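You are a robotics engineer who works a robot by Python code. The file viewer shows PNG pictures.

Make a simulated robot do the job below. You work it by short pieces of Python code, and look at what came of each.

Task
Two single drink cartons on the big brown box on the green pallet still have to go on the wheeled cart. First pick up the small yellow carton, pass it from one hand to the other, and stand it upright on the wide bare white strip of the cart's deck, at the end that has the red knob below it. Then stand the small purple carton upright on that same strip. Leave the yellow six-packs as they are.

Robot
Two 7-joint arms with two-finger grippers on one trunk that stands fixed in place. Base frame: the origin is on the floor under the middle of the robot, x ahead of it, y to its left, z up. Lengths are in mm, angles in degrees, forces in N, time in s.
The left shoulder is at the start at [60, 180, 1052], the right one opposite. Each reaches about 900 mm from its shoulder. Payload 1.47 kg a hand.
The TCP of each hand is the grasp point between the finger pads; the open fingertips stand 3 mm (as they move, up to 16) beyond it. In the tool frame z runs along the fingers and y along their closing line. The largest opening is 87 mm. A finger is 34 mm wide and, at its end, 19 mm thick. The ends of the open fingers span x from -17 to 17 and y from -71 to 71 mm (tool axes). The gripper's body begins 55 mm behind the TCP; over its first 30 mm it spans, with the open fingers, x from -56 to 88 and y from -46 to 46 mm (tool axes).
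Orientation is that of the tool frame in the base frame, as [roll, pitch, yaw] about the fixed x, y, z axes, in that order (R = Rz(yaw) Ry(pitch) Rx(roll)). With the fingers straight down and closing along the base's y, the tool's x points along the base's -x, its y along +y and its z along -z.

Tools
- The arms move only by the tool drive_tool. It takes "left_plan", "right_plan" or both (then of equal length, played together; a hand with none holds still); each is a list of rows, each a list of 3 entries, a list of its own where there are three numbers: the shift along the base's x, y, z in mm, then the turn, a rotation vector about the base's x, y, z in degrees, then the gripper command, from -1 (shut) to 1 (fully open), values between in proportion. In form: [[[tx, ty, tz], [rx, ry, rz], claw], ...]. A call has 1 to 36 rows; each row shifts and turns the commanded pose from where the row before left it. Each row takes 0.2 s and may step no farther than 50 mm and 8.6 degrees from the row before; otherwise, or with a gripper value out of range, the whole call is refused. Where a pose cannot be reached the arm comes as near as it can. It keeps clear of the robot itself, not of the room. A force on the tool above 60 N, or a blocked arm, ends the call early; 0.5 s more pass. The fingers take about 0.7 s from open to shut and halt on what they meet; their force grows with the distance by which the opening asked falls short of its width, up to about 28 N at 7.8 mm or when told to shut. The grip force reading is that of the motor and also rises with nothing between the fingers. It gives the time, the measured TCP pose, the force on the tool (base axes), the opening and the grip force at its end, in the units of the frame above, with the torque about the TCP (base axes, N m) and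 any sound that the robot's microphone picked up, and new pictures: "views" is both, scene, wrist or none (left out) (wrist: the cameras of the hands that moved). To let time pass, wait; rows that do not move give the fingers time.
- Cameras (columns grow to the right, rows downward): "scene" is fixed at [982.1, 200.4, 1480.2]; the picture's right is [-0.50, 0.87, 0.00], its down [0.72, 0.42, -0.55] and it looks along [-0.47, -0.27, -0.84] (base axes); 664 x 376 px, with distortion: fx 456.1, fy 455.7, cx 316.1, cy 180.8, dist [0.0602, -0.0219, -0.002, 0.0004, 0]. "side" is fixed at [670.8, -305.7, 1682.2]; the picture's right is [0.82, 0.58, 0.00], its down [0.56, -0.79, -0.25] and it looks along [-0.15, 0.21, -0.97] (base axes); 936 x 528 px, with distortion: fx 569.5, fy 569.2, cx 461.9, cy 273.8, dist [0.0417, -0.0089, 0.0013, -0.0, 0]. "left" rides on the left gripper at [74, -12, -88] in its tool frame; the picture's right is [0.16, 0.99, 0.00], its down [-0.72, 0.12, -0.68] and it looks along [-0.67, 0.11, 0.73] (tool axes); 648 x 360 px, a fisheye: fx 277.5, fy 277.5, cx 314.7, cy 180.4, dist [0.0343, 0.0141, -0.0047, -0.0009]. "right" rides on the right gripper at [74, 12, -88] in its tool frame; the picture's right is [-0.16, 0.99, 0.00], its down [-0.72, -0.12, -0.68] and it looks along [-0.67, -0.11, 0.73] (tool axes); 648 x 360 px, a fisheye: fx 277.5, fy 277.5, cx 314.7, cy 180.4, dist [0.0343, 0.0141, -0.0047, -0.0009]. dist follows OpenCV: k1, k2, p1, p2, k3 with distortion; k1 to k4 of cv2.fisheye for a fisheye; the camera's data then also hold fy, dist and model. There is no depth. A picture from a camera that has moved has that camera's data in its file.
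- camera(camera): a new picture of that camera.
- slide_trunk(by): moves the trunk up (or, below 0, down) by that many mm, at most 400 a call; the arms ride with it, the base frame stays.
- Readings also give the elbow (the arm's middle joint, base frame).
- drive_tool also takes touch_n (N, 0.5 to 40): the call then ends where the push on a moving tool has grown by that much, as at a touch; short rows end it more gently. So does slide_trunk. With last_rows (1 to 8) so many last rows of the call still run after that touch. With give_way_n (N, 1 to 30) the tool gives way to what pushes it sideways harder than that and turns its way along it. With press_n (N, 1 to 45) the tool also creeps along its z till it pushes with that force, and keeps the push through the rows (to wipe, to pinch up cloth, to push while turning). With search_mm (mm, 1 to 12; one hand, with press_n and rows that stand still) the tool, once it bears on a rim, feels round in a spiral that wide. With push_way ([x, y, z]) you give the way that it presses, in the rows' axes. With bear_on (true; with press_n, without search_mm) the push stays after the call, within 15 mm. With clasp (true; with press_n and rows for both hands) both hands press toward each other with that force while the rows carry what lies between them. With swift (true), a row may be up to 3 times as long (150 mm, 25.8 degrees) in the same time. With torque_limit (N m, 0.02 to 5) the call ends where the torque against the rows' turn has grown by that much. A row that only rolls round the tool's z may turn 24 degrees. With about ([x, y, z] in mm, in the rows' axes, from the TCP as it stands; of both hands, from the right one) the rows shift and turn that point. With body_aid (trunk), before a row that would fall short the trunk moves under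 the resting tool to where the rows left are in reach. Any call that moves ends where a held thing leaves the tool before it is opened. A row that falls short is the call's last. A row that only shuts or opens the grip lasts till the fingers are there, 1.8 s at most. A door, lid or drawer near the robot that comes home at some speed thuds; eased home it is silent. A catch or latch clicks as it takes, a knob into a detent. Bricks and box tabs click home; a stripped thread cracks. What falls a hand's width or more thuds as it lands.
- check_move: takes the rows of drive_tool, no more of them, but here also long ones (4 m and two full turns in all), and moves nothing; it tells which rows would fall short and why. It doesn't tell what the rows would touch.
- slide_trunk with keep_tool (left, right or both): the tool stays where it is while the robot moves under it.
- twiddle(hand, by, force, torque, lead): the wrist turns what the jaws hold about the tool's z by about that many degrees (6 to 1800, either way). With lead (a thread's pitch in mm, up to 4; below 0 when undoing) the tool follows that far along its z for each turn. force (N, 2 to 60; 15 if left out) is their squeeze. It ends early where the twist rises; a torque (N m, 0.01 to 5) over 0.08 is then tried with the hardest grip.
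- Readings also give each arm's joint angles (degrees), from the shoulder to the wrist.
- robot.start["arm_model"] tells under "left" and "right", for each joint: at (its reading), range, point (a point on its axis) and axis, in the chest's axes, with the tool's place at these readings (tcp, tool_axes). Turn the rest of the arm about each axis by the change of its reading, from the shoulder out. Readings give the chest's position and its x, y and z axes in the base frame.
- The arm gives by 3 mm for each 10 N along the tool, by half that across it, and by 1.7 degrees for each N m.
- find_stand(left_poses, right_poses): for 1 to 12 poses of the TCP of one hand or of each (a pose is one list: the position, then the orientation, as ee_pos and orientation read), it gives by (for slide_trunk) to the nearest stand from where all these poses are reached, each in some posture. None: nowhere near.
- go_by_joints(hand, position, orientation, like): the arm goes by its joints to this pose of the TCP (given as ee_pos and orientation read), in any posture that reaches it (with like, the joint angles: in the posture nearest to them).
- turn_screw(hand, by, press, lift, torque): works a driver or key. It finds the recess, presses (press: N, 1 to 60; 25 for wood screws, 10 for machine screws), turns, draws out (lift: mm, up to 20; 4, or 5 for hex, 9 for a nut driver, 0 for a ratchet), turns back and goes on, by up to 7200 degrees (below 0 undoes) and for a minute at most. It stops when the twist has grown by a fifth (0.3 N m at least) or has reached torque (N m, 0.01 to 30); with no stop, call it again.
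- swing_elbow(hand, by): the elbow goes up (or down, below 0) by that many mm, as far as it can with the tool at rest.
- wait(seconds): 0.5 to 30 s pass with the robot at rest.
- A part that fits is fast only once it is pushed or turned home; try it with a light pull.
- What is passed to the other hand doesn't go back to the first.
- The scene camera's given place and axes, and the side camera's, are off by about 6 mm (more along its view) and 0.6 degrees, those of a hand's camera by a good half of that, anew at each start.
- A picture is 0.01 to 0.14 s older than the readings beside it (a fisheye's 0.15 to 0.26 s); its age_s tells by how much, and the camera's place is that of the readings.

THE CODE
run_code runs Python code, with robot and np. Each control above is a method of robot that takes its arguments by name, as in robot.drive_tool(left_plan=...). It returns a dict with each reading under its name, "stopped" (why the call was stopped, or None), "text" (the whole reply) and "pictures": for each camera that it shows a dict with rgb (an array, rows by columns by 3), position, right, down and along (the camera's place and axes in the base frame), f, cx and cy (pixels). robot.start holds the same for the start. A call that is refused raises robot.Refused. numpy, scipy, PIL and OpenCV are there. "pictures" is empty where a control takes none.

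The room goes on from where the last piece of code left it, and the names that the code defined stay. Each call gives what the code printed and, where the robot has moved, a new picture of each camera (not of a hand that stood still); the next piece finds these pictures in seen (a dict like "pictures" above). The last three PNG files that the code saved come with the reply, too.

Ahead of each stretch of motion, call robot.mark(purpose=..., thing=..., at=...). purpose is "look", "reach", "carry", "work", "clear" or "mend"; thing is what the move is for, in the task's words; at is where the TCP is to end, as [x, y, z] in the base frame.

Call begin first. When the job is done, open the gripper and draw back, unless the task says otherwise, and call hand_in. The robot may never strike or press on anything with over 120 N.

Request:
begin()

```text
The code runs in /workdir/runs/start0.
t: 0.0
left_ee_pos: [623.5, 108.0, 887.0]
left_orientation: [-179.9, 0.0, 180.0]
left_contact_force: [0.1, 0.4, 0.2]
left_moment: [0.02, -0.03, 0.02]
left_finger_gap: 86.8
left_finger_force: 0.0
left_joint angles: [-12.7, 49.8, -7.7, 84.4, -18.3, 50.2, 19.9]
left_elbow: [357.6, 193.0, 1268.9]
right_ee_pos: [487.8, -427.2, 859.3]
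right_orientation: [-179.9, -0.1, -179.9]
right_contact_force: [-0.2, 0.4, 0.5]
right_moment: [-0.04, -0.03, 0.05]
right_finger_gap: 86.8
right_finger_force: 0.0
right_joint angles: [21.2, 31.4, -9.6, 103.1, -20.6, 37.7, -13.5]
right_elbow: [265.3, -360.7, 1295.4]
trunk travel left (down, up): [-52.0, 178.0]
chest position: [29.7, -0.3, 1051.3]
chest axes: [[1.0, 0.0, 0.0], [0.0, 1.0, 0.0], [0.0, 0.0, 1.0]]
at 0 s; pictures: scene, right, left, side
```

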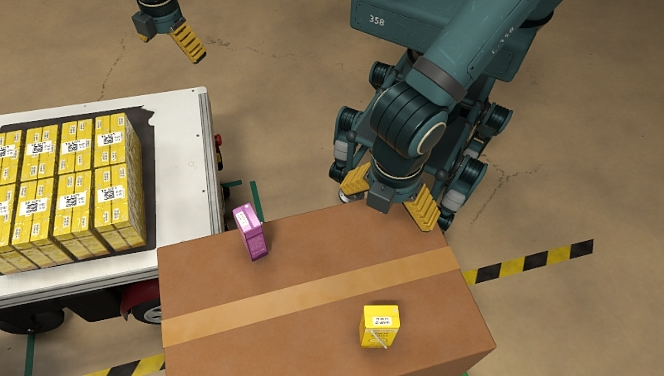

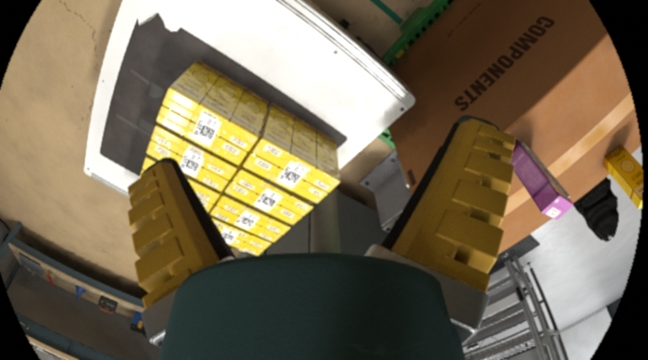

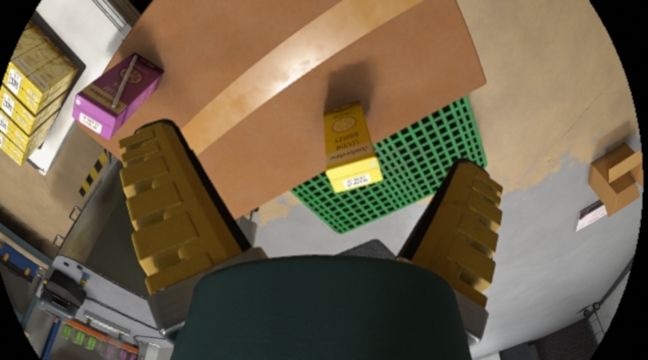

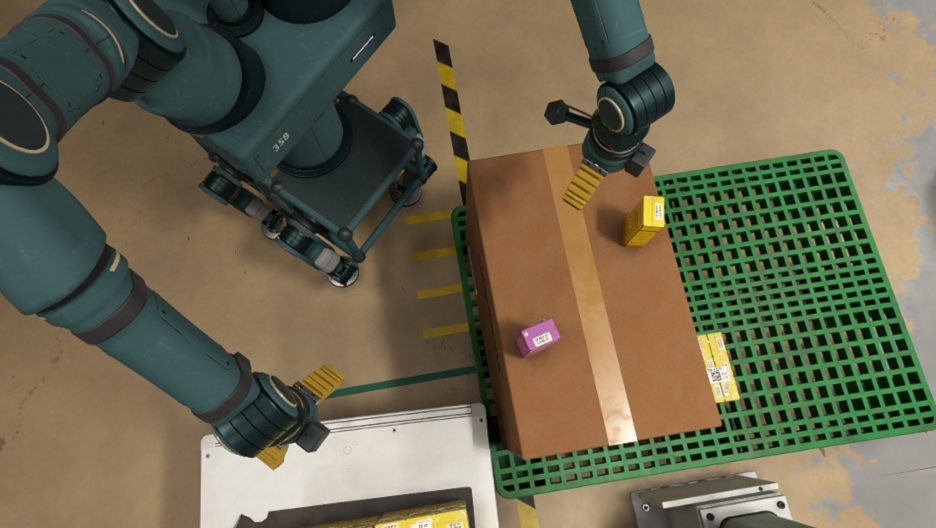

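```python
import cv2, json
from PIL import Image
from scipy.spatial.transform import Rotation as Rot
S=robot.start
print(S.keys())
for k,p in S['pictures'].items():
    print(k,{a:(b if a!='rgb' else b.shape) for a,b in p.items()})
print(S['arm_model'])
def crop(p,box,sc,name):
    im=Image.fromarray(p['rgb']).crop(box)
    im=im.resize((int(im.width*sc),int(im.height*sc)),Image.BICUBIC); im.save(name)
P0=S['pictures']
crop(P0['scene'],(0,0,664,376),2.4,'scene.png')
crop(P0['side'],(0,0,936,528),2,'side.png')
crop(P0['right'],(0,0,648,360),2.4,'right.png')
```

```text
dict_keys(['stopped', 'text', 't', 'left_ee_pos', 'left_orientation', 'left_contact_force', 'left_moment', 'left_finger_gap', 'left_finger_force', 'left_joint angles', 'left_elbow', 'right_ee_pos', 'right_orientation', 'right_contact_force', 'right_moment', 'right_finger_gap', 'right_finger_force', 'right_joint angles', 'right_elbow', 'trunk travel left (down, up)', 'chest position', 'chest axes', 'pictures', 'arm_model'])
scene {'position': array([ 982.1,  200.4, 1480.2]), 'right': array([-0.499 ,  0.8666,  0.    ]), 'down': array([ 0.7249,  0.4175, -0.5479]), 'along': array([-0.4748, -0.2734, -0.8365]), 'f': 456.1, 'cx': 316.1, 'cy': 180.8, 'fy': 455.7, 'dist': array([ 0.0602, -0.0219, -0.002 ,  0.0004,  0.    ]), 'model': 'radial', 'age_s': 0.097, 'rgb': (376, 664, 3)}
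right {'position': array([ 413.9, -416.1,  948.1]), 'right': array([0.1577, 0.9875, 0.001 ]), 'down': array([ 0.723 , -0.1161,  0.681 ]), 'along': array([ 0.6725, -0.1067, -0.7322]), 'f': 277.5, 'cx': 314.7, 'cy': 180.4, 'fy': 277.5, 'dist': array([ 0.0343,  0.0141, -0.0047, -0.0009]), 'model': 'fisheye', 'age_s': 0.232, 'rgb': (360, 648, 3)}
left {'position': array([549.7,  96.8, 976.1]), 'right': array([-0.1583,  0.9874,  0.0017]), 'down': array([0.7227, 0.1147, 0.6816]), 'along': array([ 0.6728,  0.1092, -0.7317]), 'f': 277.5, 'cx': 314.7, 'cy': 180.4, 'fy': 277.5, 'dist': array([ 0.0343,  0.0141, -0.0047, -0.0009]), 'model': 'fisheye', 'age_s': 0.205, 'rgb': (360, 648, 3)}
side {'position': array([ 670.8, -305.7, 1682.2]), 'right': array([0.8176, 0.5757, 0.    ]), 'down': array([ 0.5569, -0.7908, -0.2539]), 'along': array([-0.1462,  0.2076, -0.9672]), 'f': 569.5, 'cx': 461.9, 'cy': 273.8, 'fy': 569.2, 'dist': array([ 0.0417, -0.0089,  0.0013, -0.    ,  0.    ]), 'model': 'radial', 'age_s': 0.082, 'rgb': (528, 936, 3)}
{'left': {'at': [-12.74, 49.85, -7.71, 84.41, -18.33, 50.2, 19.92], 'range': [[-129.0, 129.0], [-84.0, 118.0], [-147.0, 147.0], [2.0, 147.0], [-164.0, 164.0], [-115.0, 115.0], [-172.0, 172.0]], 'point': [[30.0, 122.9, -155.6], [30.0, 179.7, 0.0], [111.4, 186.5, 72.5], [325.9, 192.5, 215.0], [429.0, 167.6, 173.5], [594.1, 107.9, 27.3], [594.1, 107.8, -42.7]], 'axis': [[0.0, 0.3429, 0.9394], [0.2205, 0.9163, -0.3345], [-0.7456, -0.0628, -0.6635], [0.1341, 0.9611, -0.2416], [-0.7224, 0.2617, 0.6401], [0.3406, 0.9402, 0.0], [-0.0001, 0.0001, 1.0]], 'slides': [False, False, False, False, False, False, False], 'tcp': [594.1, 107.8, -165.1], 'tool_axes': [[-1.0, 0.0, -0.0001], [0.0, 1.0, 0.0], [0.0001, -0.0001, -1.0]]}, 'right': {'at': [21.16, 31.45, -9.64, 103.11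, -20.64, 37.69, -13.47], 'range': [[-129.0, 129.0], [-84.0, 118.0], [-147.0, 147.0], [2.0, 147.0], [-164.0, 164.0], [-115.0, 115.0], [-172.0, 172.0]], 'point': [[30.0, -122.9, -155.6], [30.0, -179.7, 0.0], [83.1, -231.0, 80.5], [234.3, -360.2, 244.2], [322.1, -394.8, 180.6], [458.0, -427.4, -0.2], [458.0, -427.4, -70.2]], 'axis': [[0.0, 0.3429, -0.9394], [0.361, 0.876, 0.3198], [0.4865, -0.4695, 0.7368], [0.4892, 0.8451, 0.2155], [0.5947, -0.1425, -0.7913], [0.233, 0.9725, 0.0], [0.0001, 0.0, -1.0]], 'slides': [False, False, False, False, False, False, False], 'tcp': [458.0, -427.4, -192.6], 'tool_axes': [[-1.0, 0.0, -0.0001], [0.0, 1.0, 0.0], [0.0001, 0.0, -1.0]]}}
at 0 s; pictures: scene.png, side.png, right.png
```

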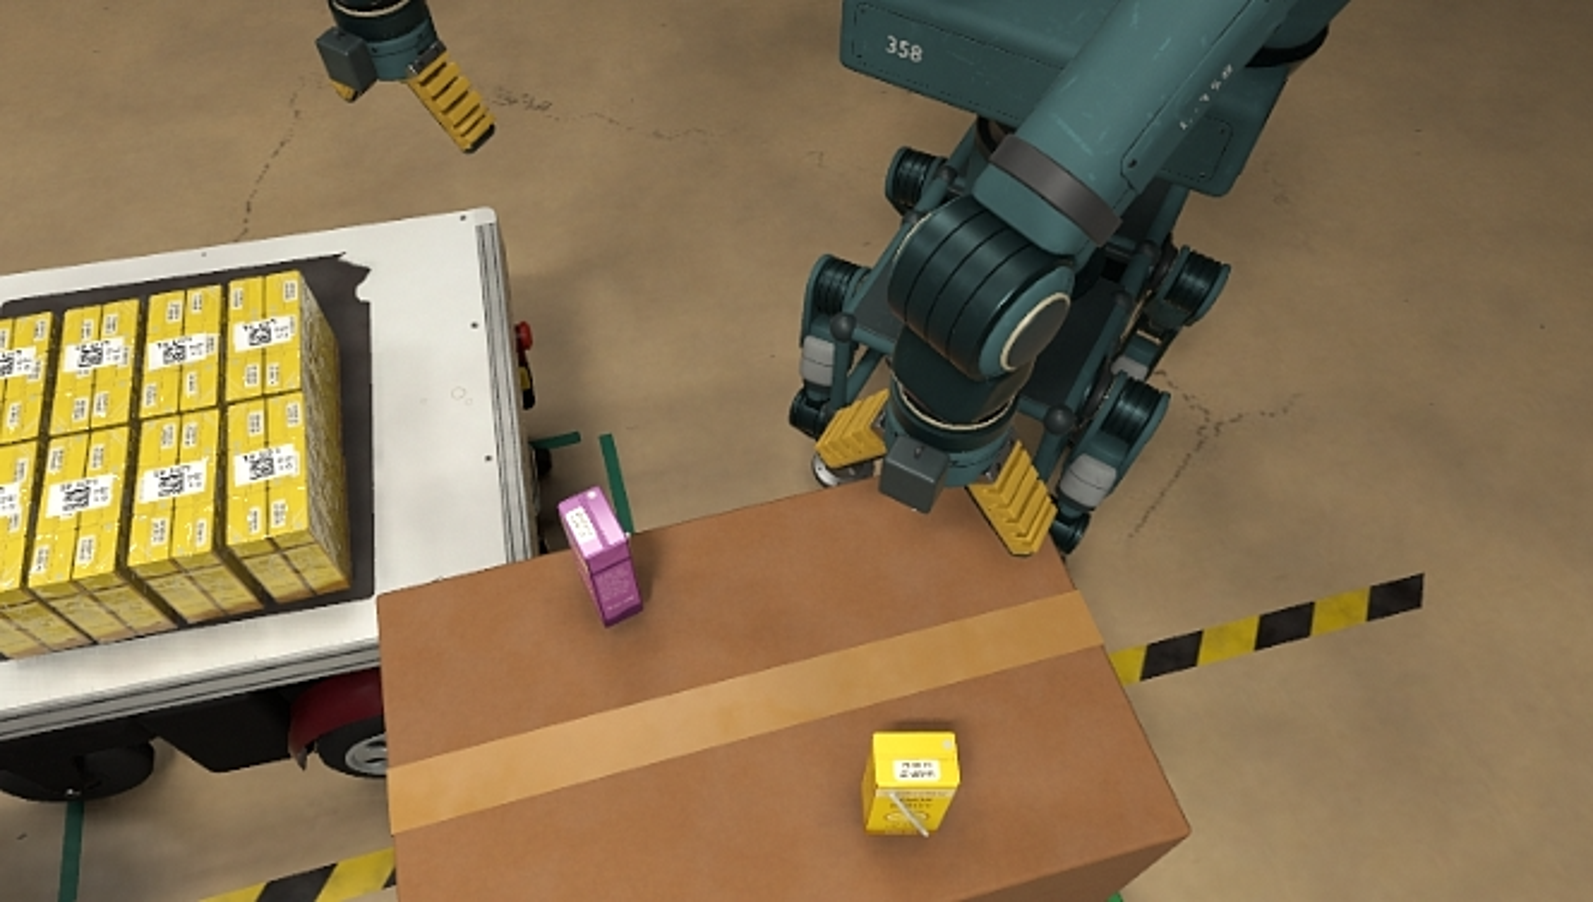

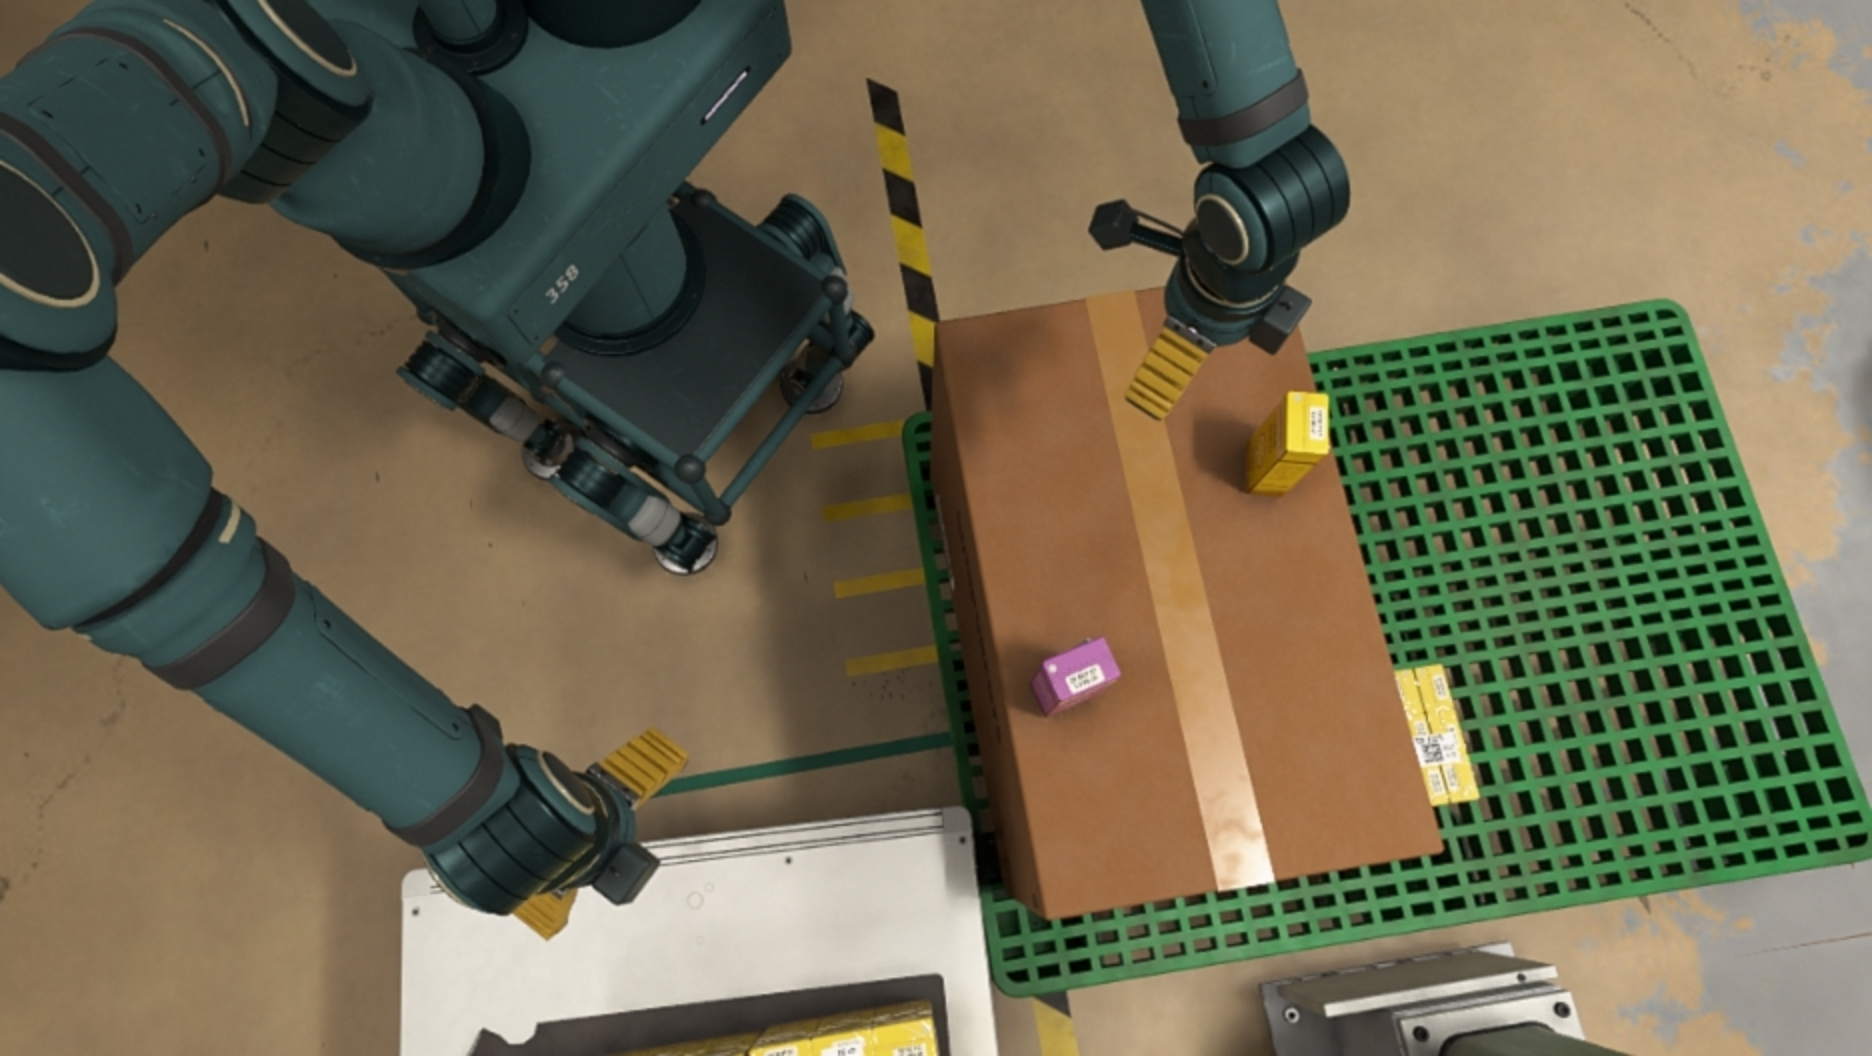

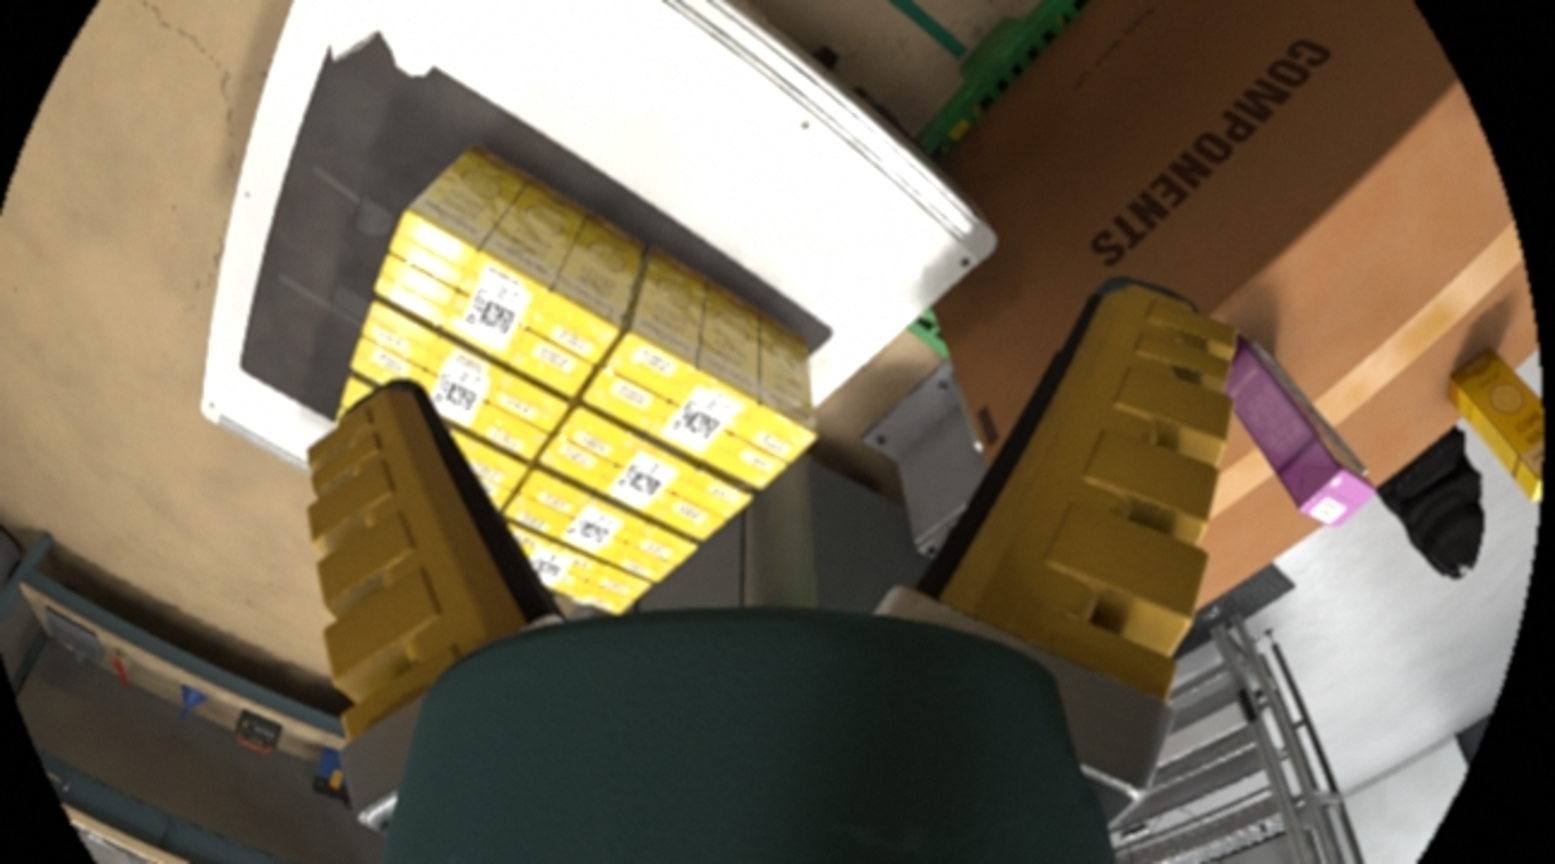

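```python
def ray(p,uv):
    K=np.array([[p['f'],0,p['cx']],[0,p['fy'],p['cy']],[0,0,1.]])
    pt=np.array(uv,float).reshape(1,1,2)
    if p['model']=='fisheye':
        xd=np.array([(uv[0]-p['cx'])/p['f'],(uv[1]-p['cy'])/p['fy']]); td=np.linalg.norm(xd); k=p['dist']; t=td
        for _ in range(30):
            t-= (t*(1+k[0]*t**2+k[1]*t**4+k[2]*t**6+k[3]*t**8)-td)/(1+3*k[0]*t**2+5*k[1]*t**4+7*k[2]*t**6+9*k[3]*t**8)
        c=np.r_[xd/max(td,1e-9)*np.sin(t),np.cos(t)]
    else:
        n=cv2.undistortPoints(pt,K,np.array(p['dist'])).ravel(); c=np.r_[n,1]
    d=c[0]*np.array(p['right'])+c[1]*np.array(p['down'])+c[2]*np.array(p['along'])
    return np.array(p['position'],float),d/np.linalg.norm(d)
def proj(p,X):
    X=np.atleast_2d(X).astype(float)-p['position']
    c=X@np.array([p['right'],p['down'],p['along']]).T
    k=p['dist']
    if p['model']=='fisheye':
        r=np.hypot(c[:,0],c[:,1]); t=np.arctan2(r,c[:,2]); td=t*(1+k[0]*t**2+k[1]*t**4+k[2]*t**6+k[3]*t**8)
        x=c[:,0]/r*td;y=c[:,1]/r*td
    else:
        a=c[:,0]/c[:,2];b=c[:,1]/c[:,2];r2=a*a+b*b; s=1+k[0]*r2+k[1]*r2**2+k[4]*r2**3
        x=a*s+2*k[2]*a*b+k[3]*(r2+2*a*a); y=b*s+k[2]*(r2+2*b*b)+2*k[3]*a*b
    return np.c_[x*p['f']+p['cx'],y*p['fy']+p['cy']]
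def tri(obs):
    A=np.zeros((3,3));b=np.zeros(3);rs=[ray(p,uv) for p,uv in obs]
    for o,d in rs:
        M=np.eye(3)-np.outer(d,d);A+=M;b+=M@o
    X=np.linalg.solve(A,b)
    return X.round(1),[round(float(np.linalg.norm(np.cross(X-o,d))),1) for o,d in rs]
def onz(p,uv,z):
    o,d=ray(p,uv);return o+d*(z-o[2])/d[2]
from PIL import ImageDraw
def zoom(p,box,sc,pts=None,lines=None):
    im=Image.fromarray(p['rgb']).crop(box)
    im=im.resize((int(im.width*sc),int(im.height*sc)),Image.BICUBIC)
    d=ImageDraw.Draw(im)
    f=lambda u,v:((u-box[0]+.5)*sc,(v-box[1]+.5)*sc)
    for u in range((box[0]+9)//10*10,box[2],10):
        x,_=f(u,0); d.line([x,0,x,8],fill='cyan'); d.text((x+2,8),str(u),fill='cyan')
    for v in range((box[1]+9)//10*10,box[3],10):
        _,y=f(0,v); d.line([0,y,8,y],fill='cyan'); d.text((10,y-4),str(v),fill='cyan')
    if pts is not None:
        for u,v in pts:
            x,y=f(u,v); d.ellipse([x-2,y-2,x+2,y+2],outline='red')
    if lines is not None:
        for L in lines:
            d.line([f(u,v) for u,v in L],fill='cyan')
    return im
def row(ims,name):
    W=sum(i.width for i in ims);H=max(i.height for i in ims)
    o=Image.new('RGB',(W,H));x=0
    for i in ims:o.paste(i,(x,0));x+=i.width
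    o.save(name)
row([zoom(P0['scene'],(350,295,410,360),10),zoom(P0['side'],(615,188,675,253),10),zoom(P0['left'],(310,95,395,200),7)],'y.png')
row([zoom(P0['scene'],(222,196,282,266),10),zoom(P0['side'],(508,308,568,368),10),zoom(P0['left'],(65,45,170,145),6)],'p.png')
```

```text
at 0 s; pictures: y.png, p.png
```

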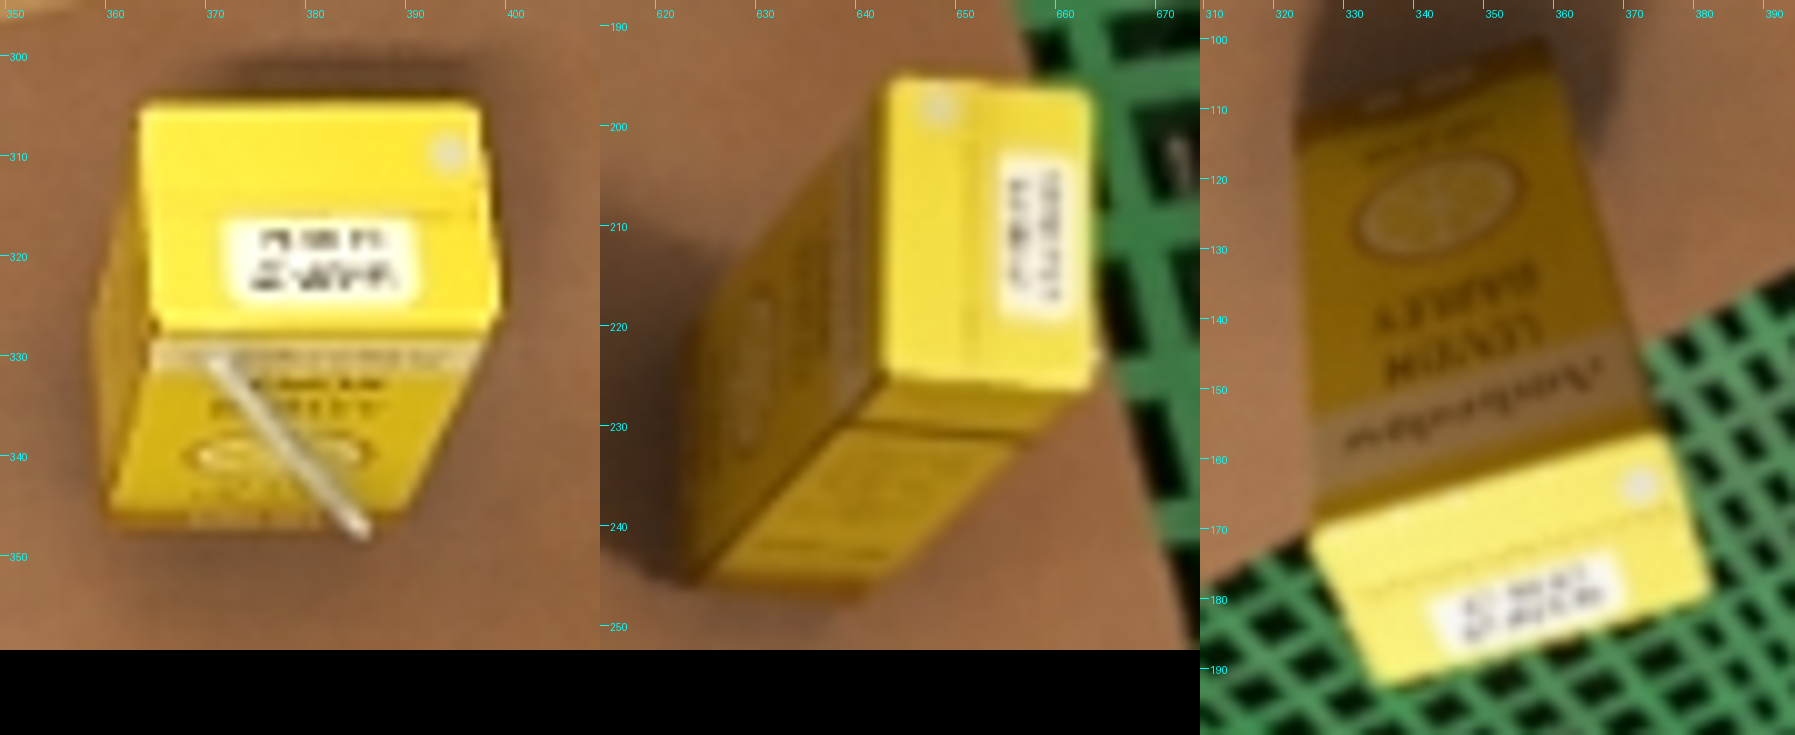

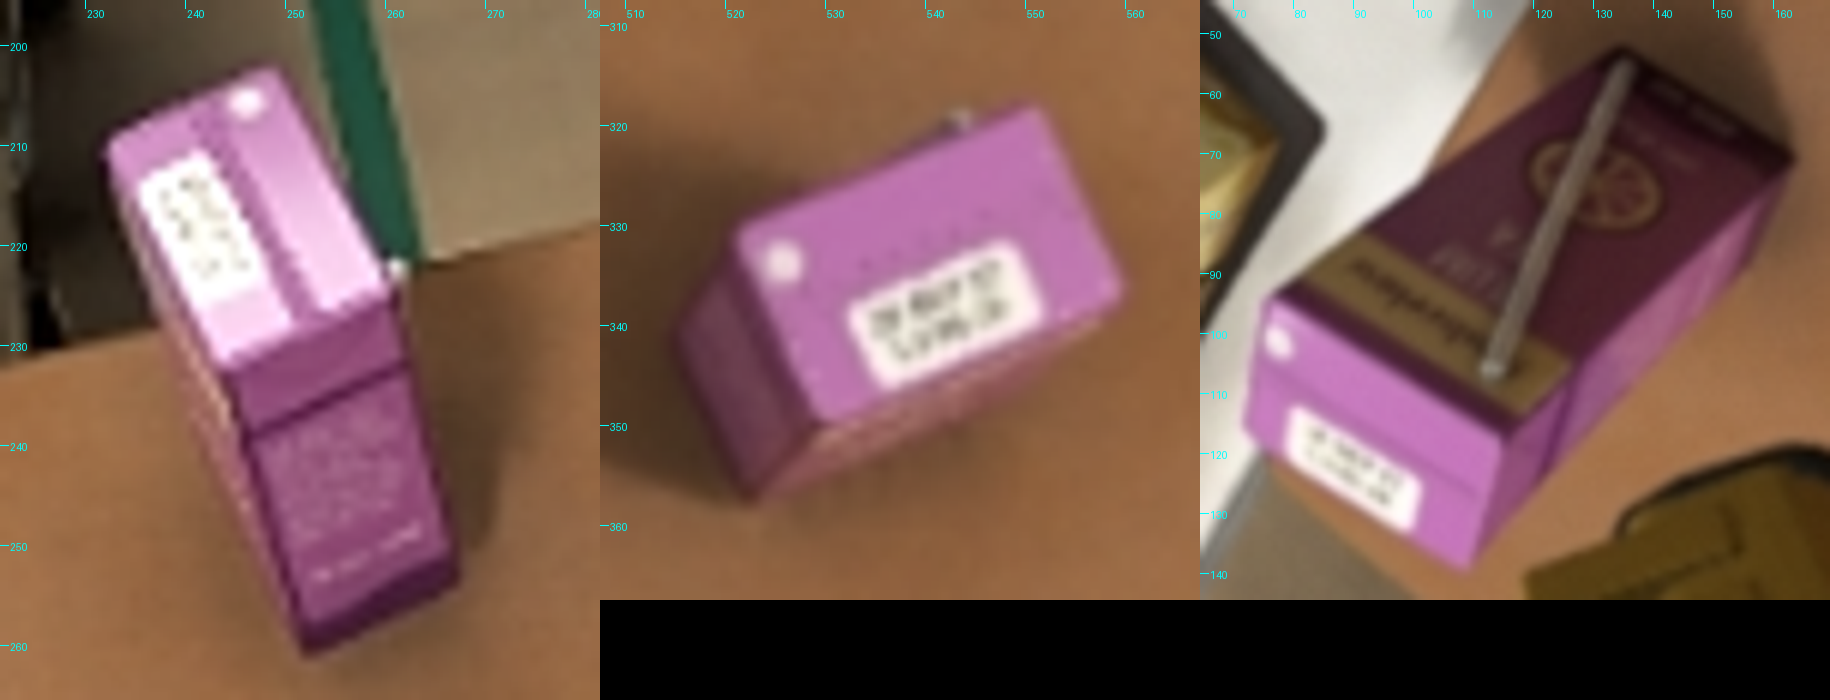

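```python
sc,sd,lf,rt=P0['scene'],P0['side'],P0['left'],P0['right']
Y={'A':[(sc,(397.3,304.5)),(sd,(643.3,195)),(lf,(375.8,156))],
'B':[(sc,(399.7,327)),(sd,(663.7,196.5)),(lf,(383,179))],
'C':[(sc,(365,327.5)),(sd,(663.5,226.5)),(lf,(334.5,193))],
'D':[(sc,(363.3,304.7)),(sd,(643,224.7)),(lf,(325,171.3))],
'dot':[(sc,(394.3,309.8)),(sd,(648.4,198.2)),(lf,(372.3,163.9))],
'D0':[(sd,(622.5,246)),(lf,(323,111))],'C0':[(sc,(360,347.3)),(sd,(641,247.5))]}
Pp={'A':[(sc,(248.7,202)),(sd,(520.8,330.5)),(lf,(75.3,93.5))],
'B':[(sc,(231.8,209.5)),(sd,(529.5,350.5)),(lf,(71.5,117))],
'C':[(sc,(243.5,232.5)),(sd,(560,337)),(lf,(109,139.7))],
'D':[(sc,(260.5,225)),(sd,(551,317.8)),(lf,(115.5,117.5))],
'dot':[(sc,(246.1,205.7)),(sd,(525.7,333.7)),(lf,(77.5,101.3))],
'A0':[(sd,(514.8,340.5)),(lf,(134.5,52))],'D0':[(sc,(267.5,253.5)),(lf,(164,70.5))]}
for n,D in(('Y',Y),('P',Pp)):
    for k,v in D.items(): print(n,k,tri(v), tri(v[:2]))
row([zoom(sc,(130,75,250,260),5),zoom(sd,(190,390,510,528),4)],'c.png')
zoom(rt,(70,0,430,200),5).save('r.png')
```

```text
Y A (array([709.7, 191.7, 751.7]), [3.5, 2.9, 4.8]) (array([707.6, 195.4, 745.7]), [0.6, 0.6])
Y B (array([740.2, 209.8, 751.1]), [3.3, 3.1, 4.6]) (array([738.3, 213.6, 745. ]), [0.8, 0.8])
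Y C (array([768.2, 161.3, 752.8]), [5.3, 3.5, 6.1]) (array([766.2, 166.3, 742.9]), [0.6, 0.6])
Y D (array([737.4, 143.6, 753.4]), [4.6, 3.0, 5.3]) (array([735.5, 147.8, 745.2]), [0.6, 0.6])
Y dot (array([720.1, 191.1, 752.4]), [3.6, 3.1, 4.9]) (array([718.1, 194.9, 746.3]), [0.8, 0.8])
Y D0 (array([731.7, 139.3, 637.4]), [1.6, 1.6]) (array([731.7, 139.3, 637.4]), [1.6, 1.6])
Y C0 (array([765.2, 168.1, 615. ]), [0.4, 0.4]) (array([765.2, 168.1, 615. ]), [0.4, 0.4])
P A (array([ 667.8, -128.4,  755.2]), [7.9, 3.2, 6.2]) (array([ 665.6, -127.3,  739.5]), [0.9, 0.9])
P B (array([ 697. , -146.6,  755.1]), [8.0, 3.3, 6.1]) (array([ 695. , -146.1,  738.7]), [0.1, 0.1])
P C (array([ 725.1, -100.5,  755.1]), [7.4, 2.4, 6.2]) (array([724. , -98.8, 740.9]), [0.3, 0.3])
P D (array([696.4, -82.8, 753.7]), [7.4, 2.6, 6.3]) (array([695.1, -80.6, 740.2]), [1.2, 1.2])
P dot (array([ 676.9, -128.1,  755.5]), [8.0, 3.0, 6.4]) (array([ 675. , -126.9,  739.8]), [0.7, 0.7])
P A0 (array([ 665.8, -129. ,  637.7]), [0.4, 0.4]) (array([ 665.8, -129. ,  637.7]), [0.4, 0.4])
P D0 (array([697.1, -82.6, 628.6]), [7.3, 7.3]) (array([697.1, -82.6, 628.6]), [7.3, 7.3])
at 0 s; pictures: c.png, r.png
```

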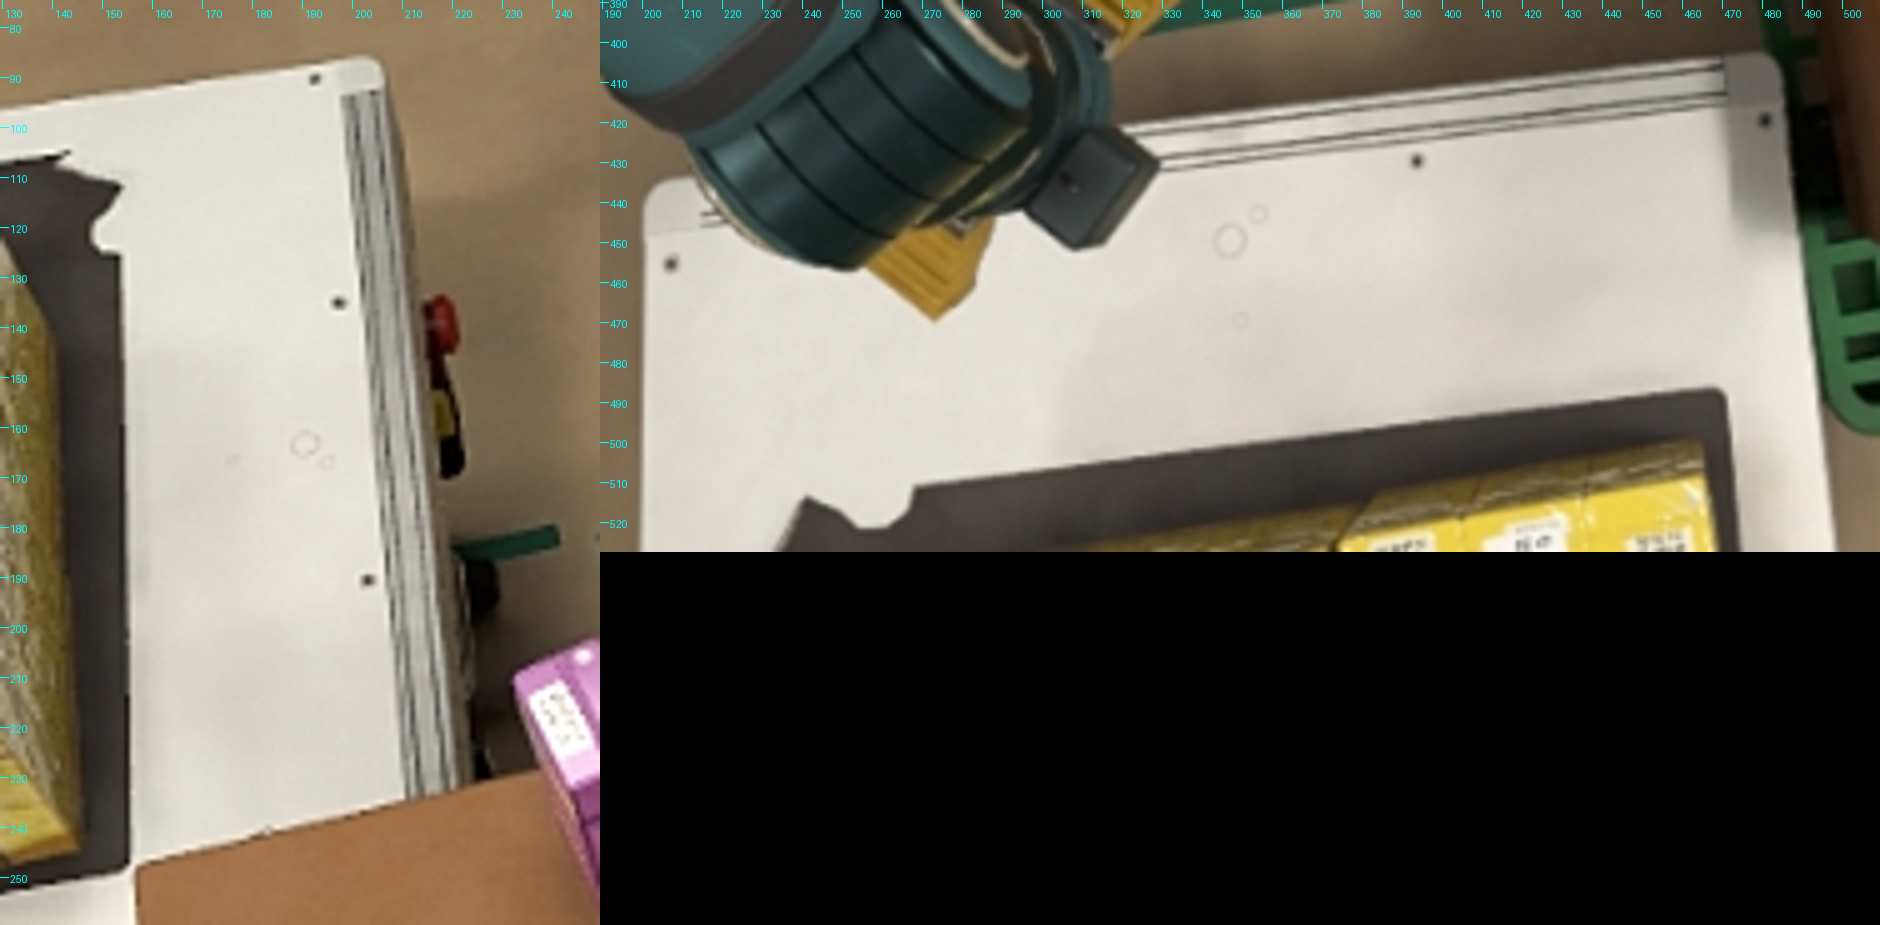

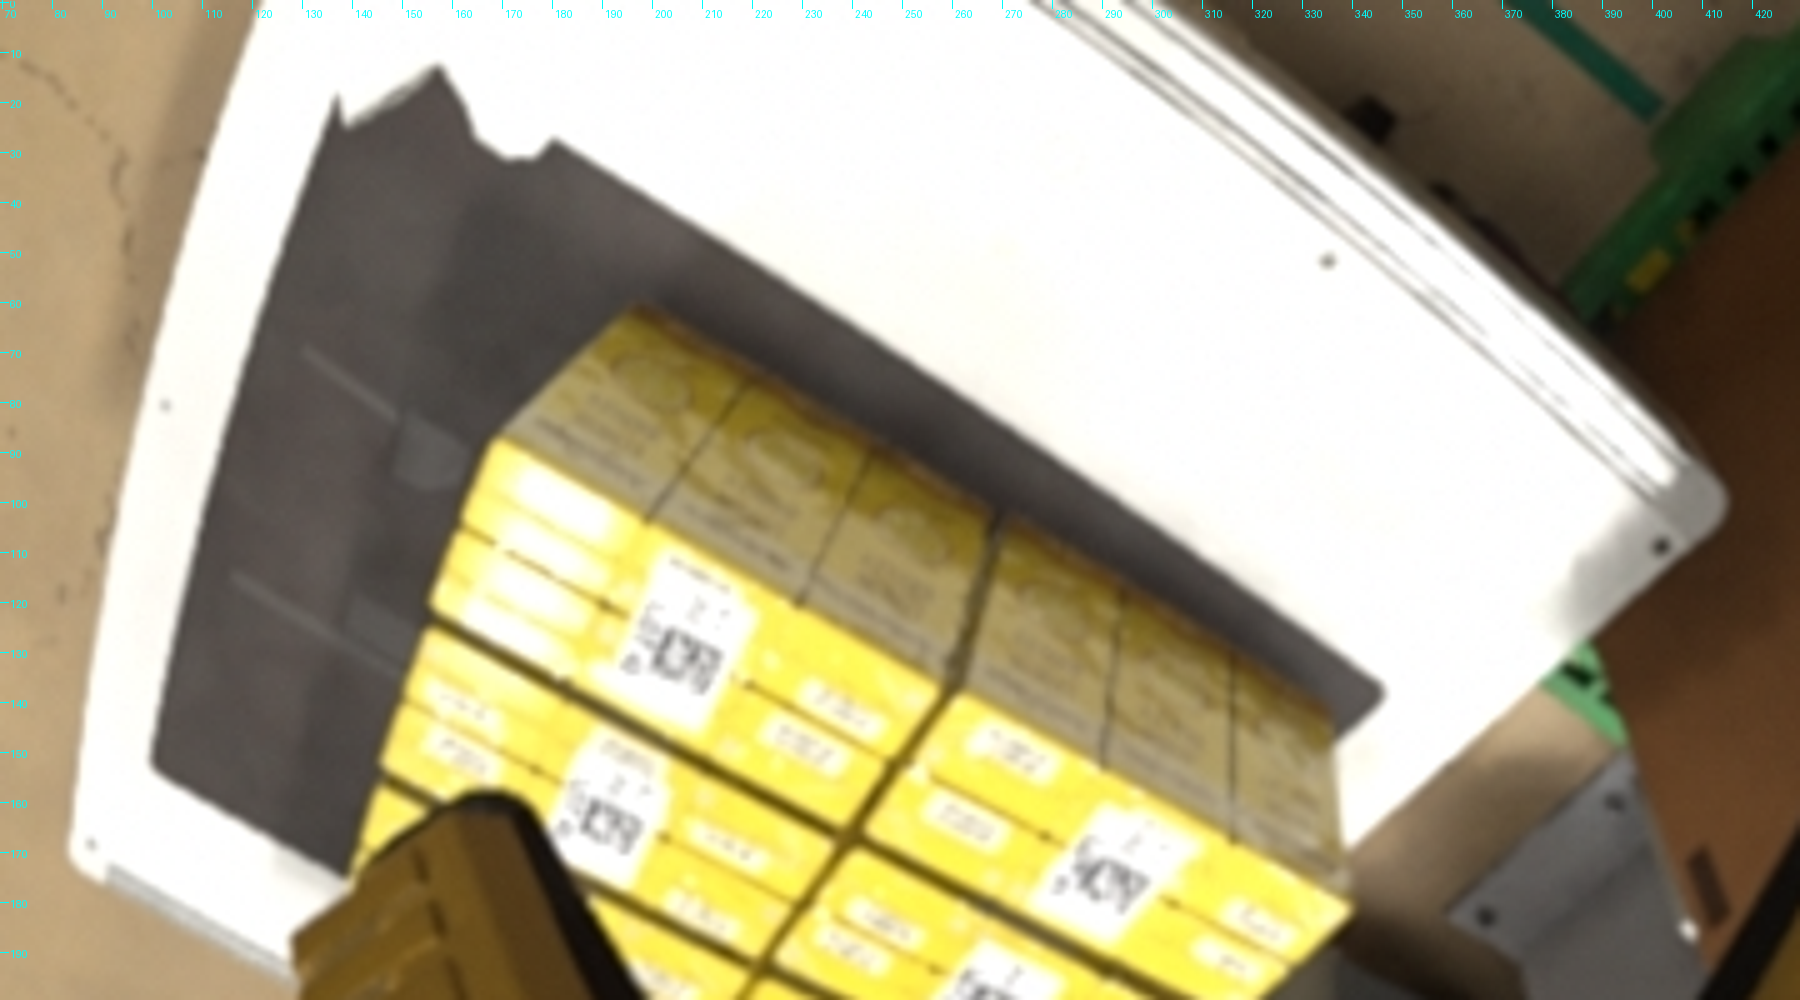

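```python
row([zoom(sc,(145,235,185,355),7),zoom(sc,(435,235,505,360),7),zoom(sd,(510,410,730,470),4)],'a.png')
row([zoom(lf,(400,0,500,110),7),zoom(sd,(455,135,675,225),5)],'b.png')
row([zoom(lf,(0,0,130,180),5),zoom(sc,(85,100,160,260),5),zoom(rt,(500,120,648,230),5)],'c.png')
```

```text
at 0 s; pictures: a.png, b.png, c.png
```

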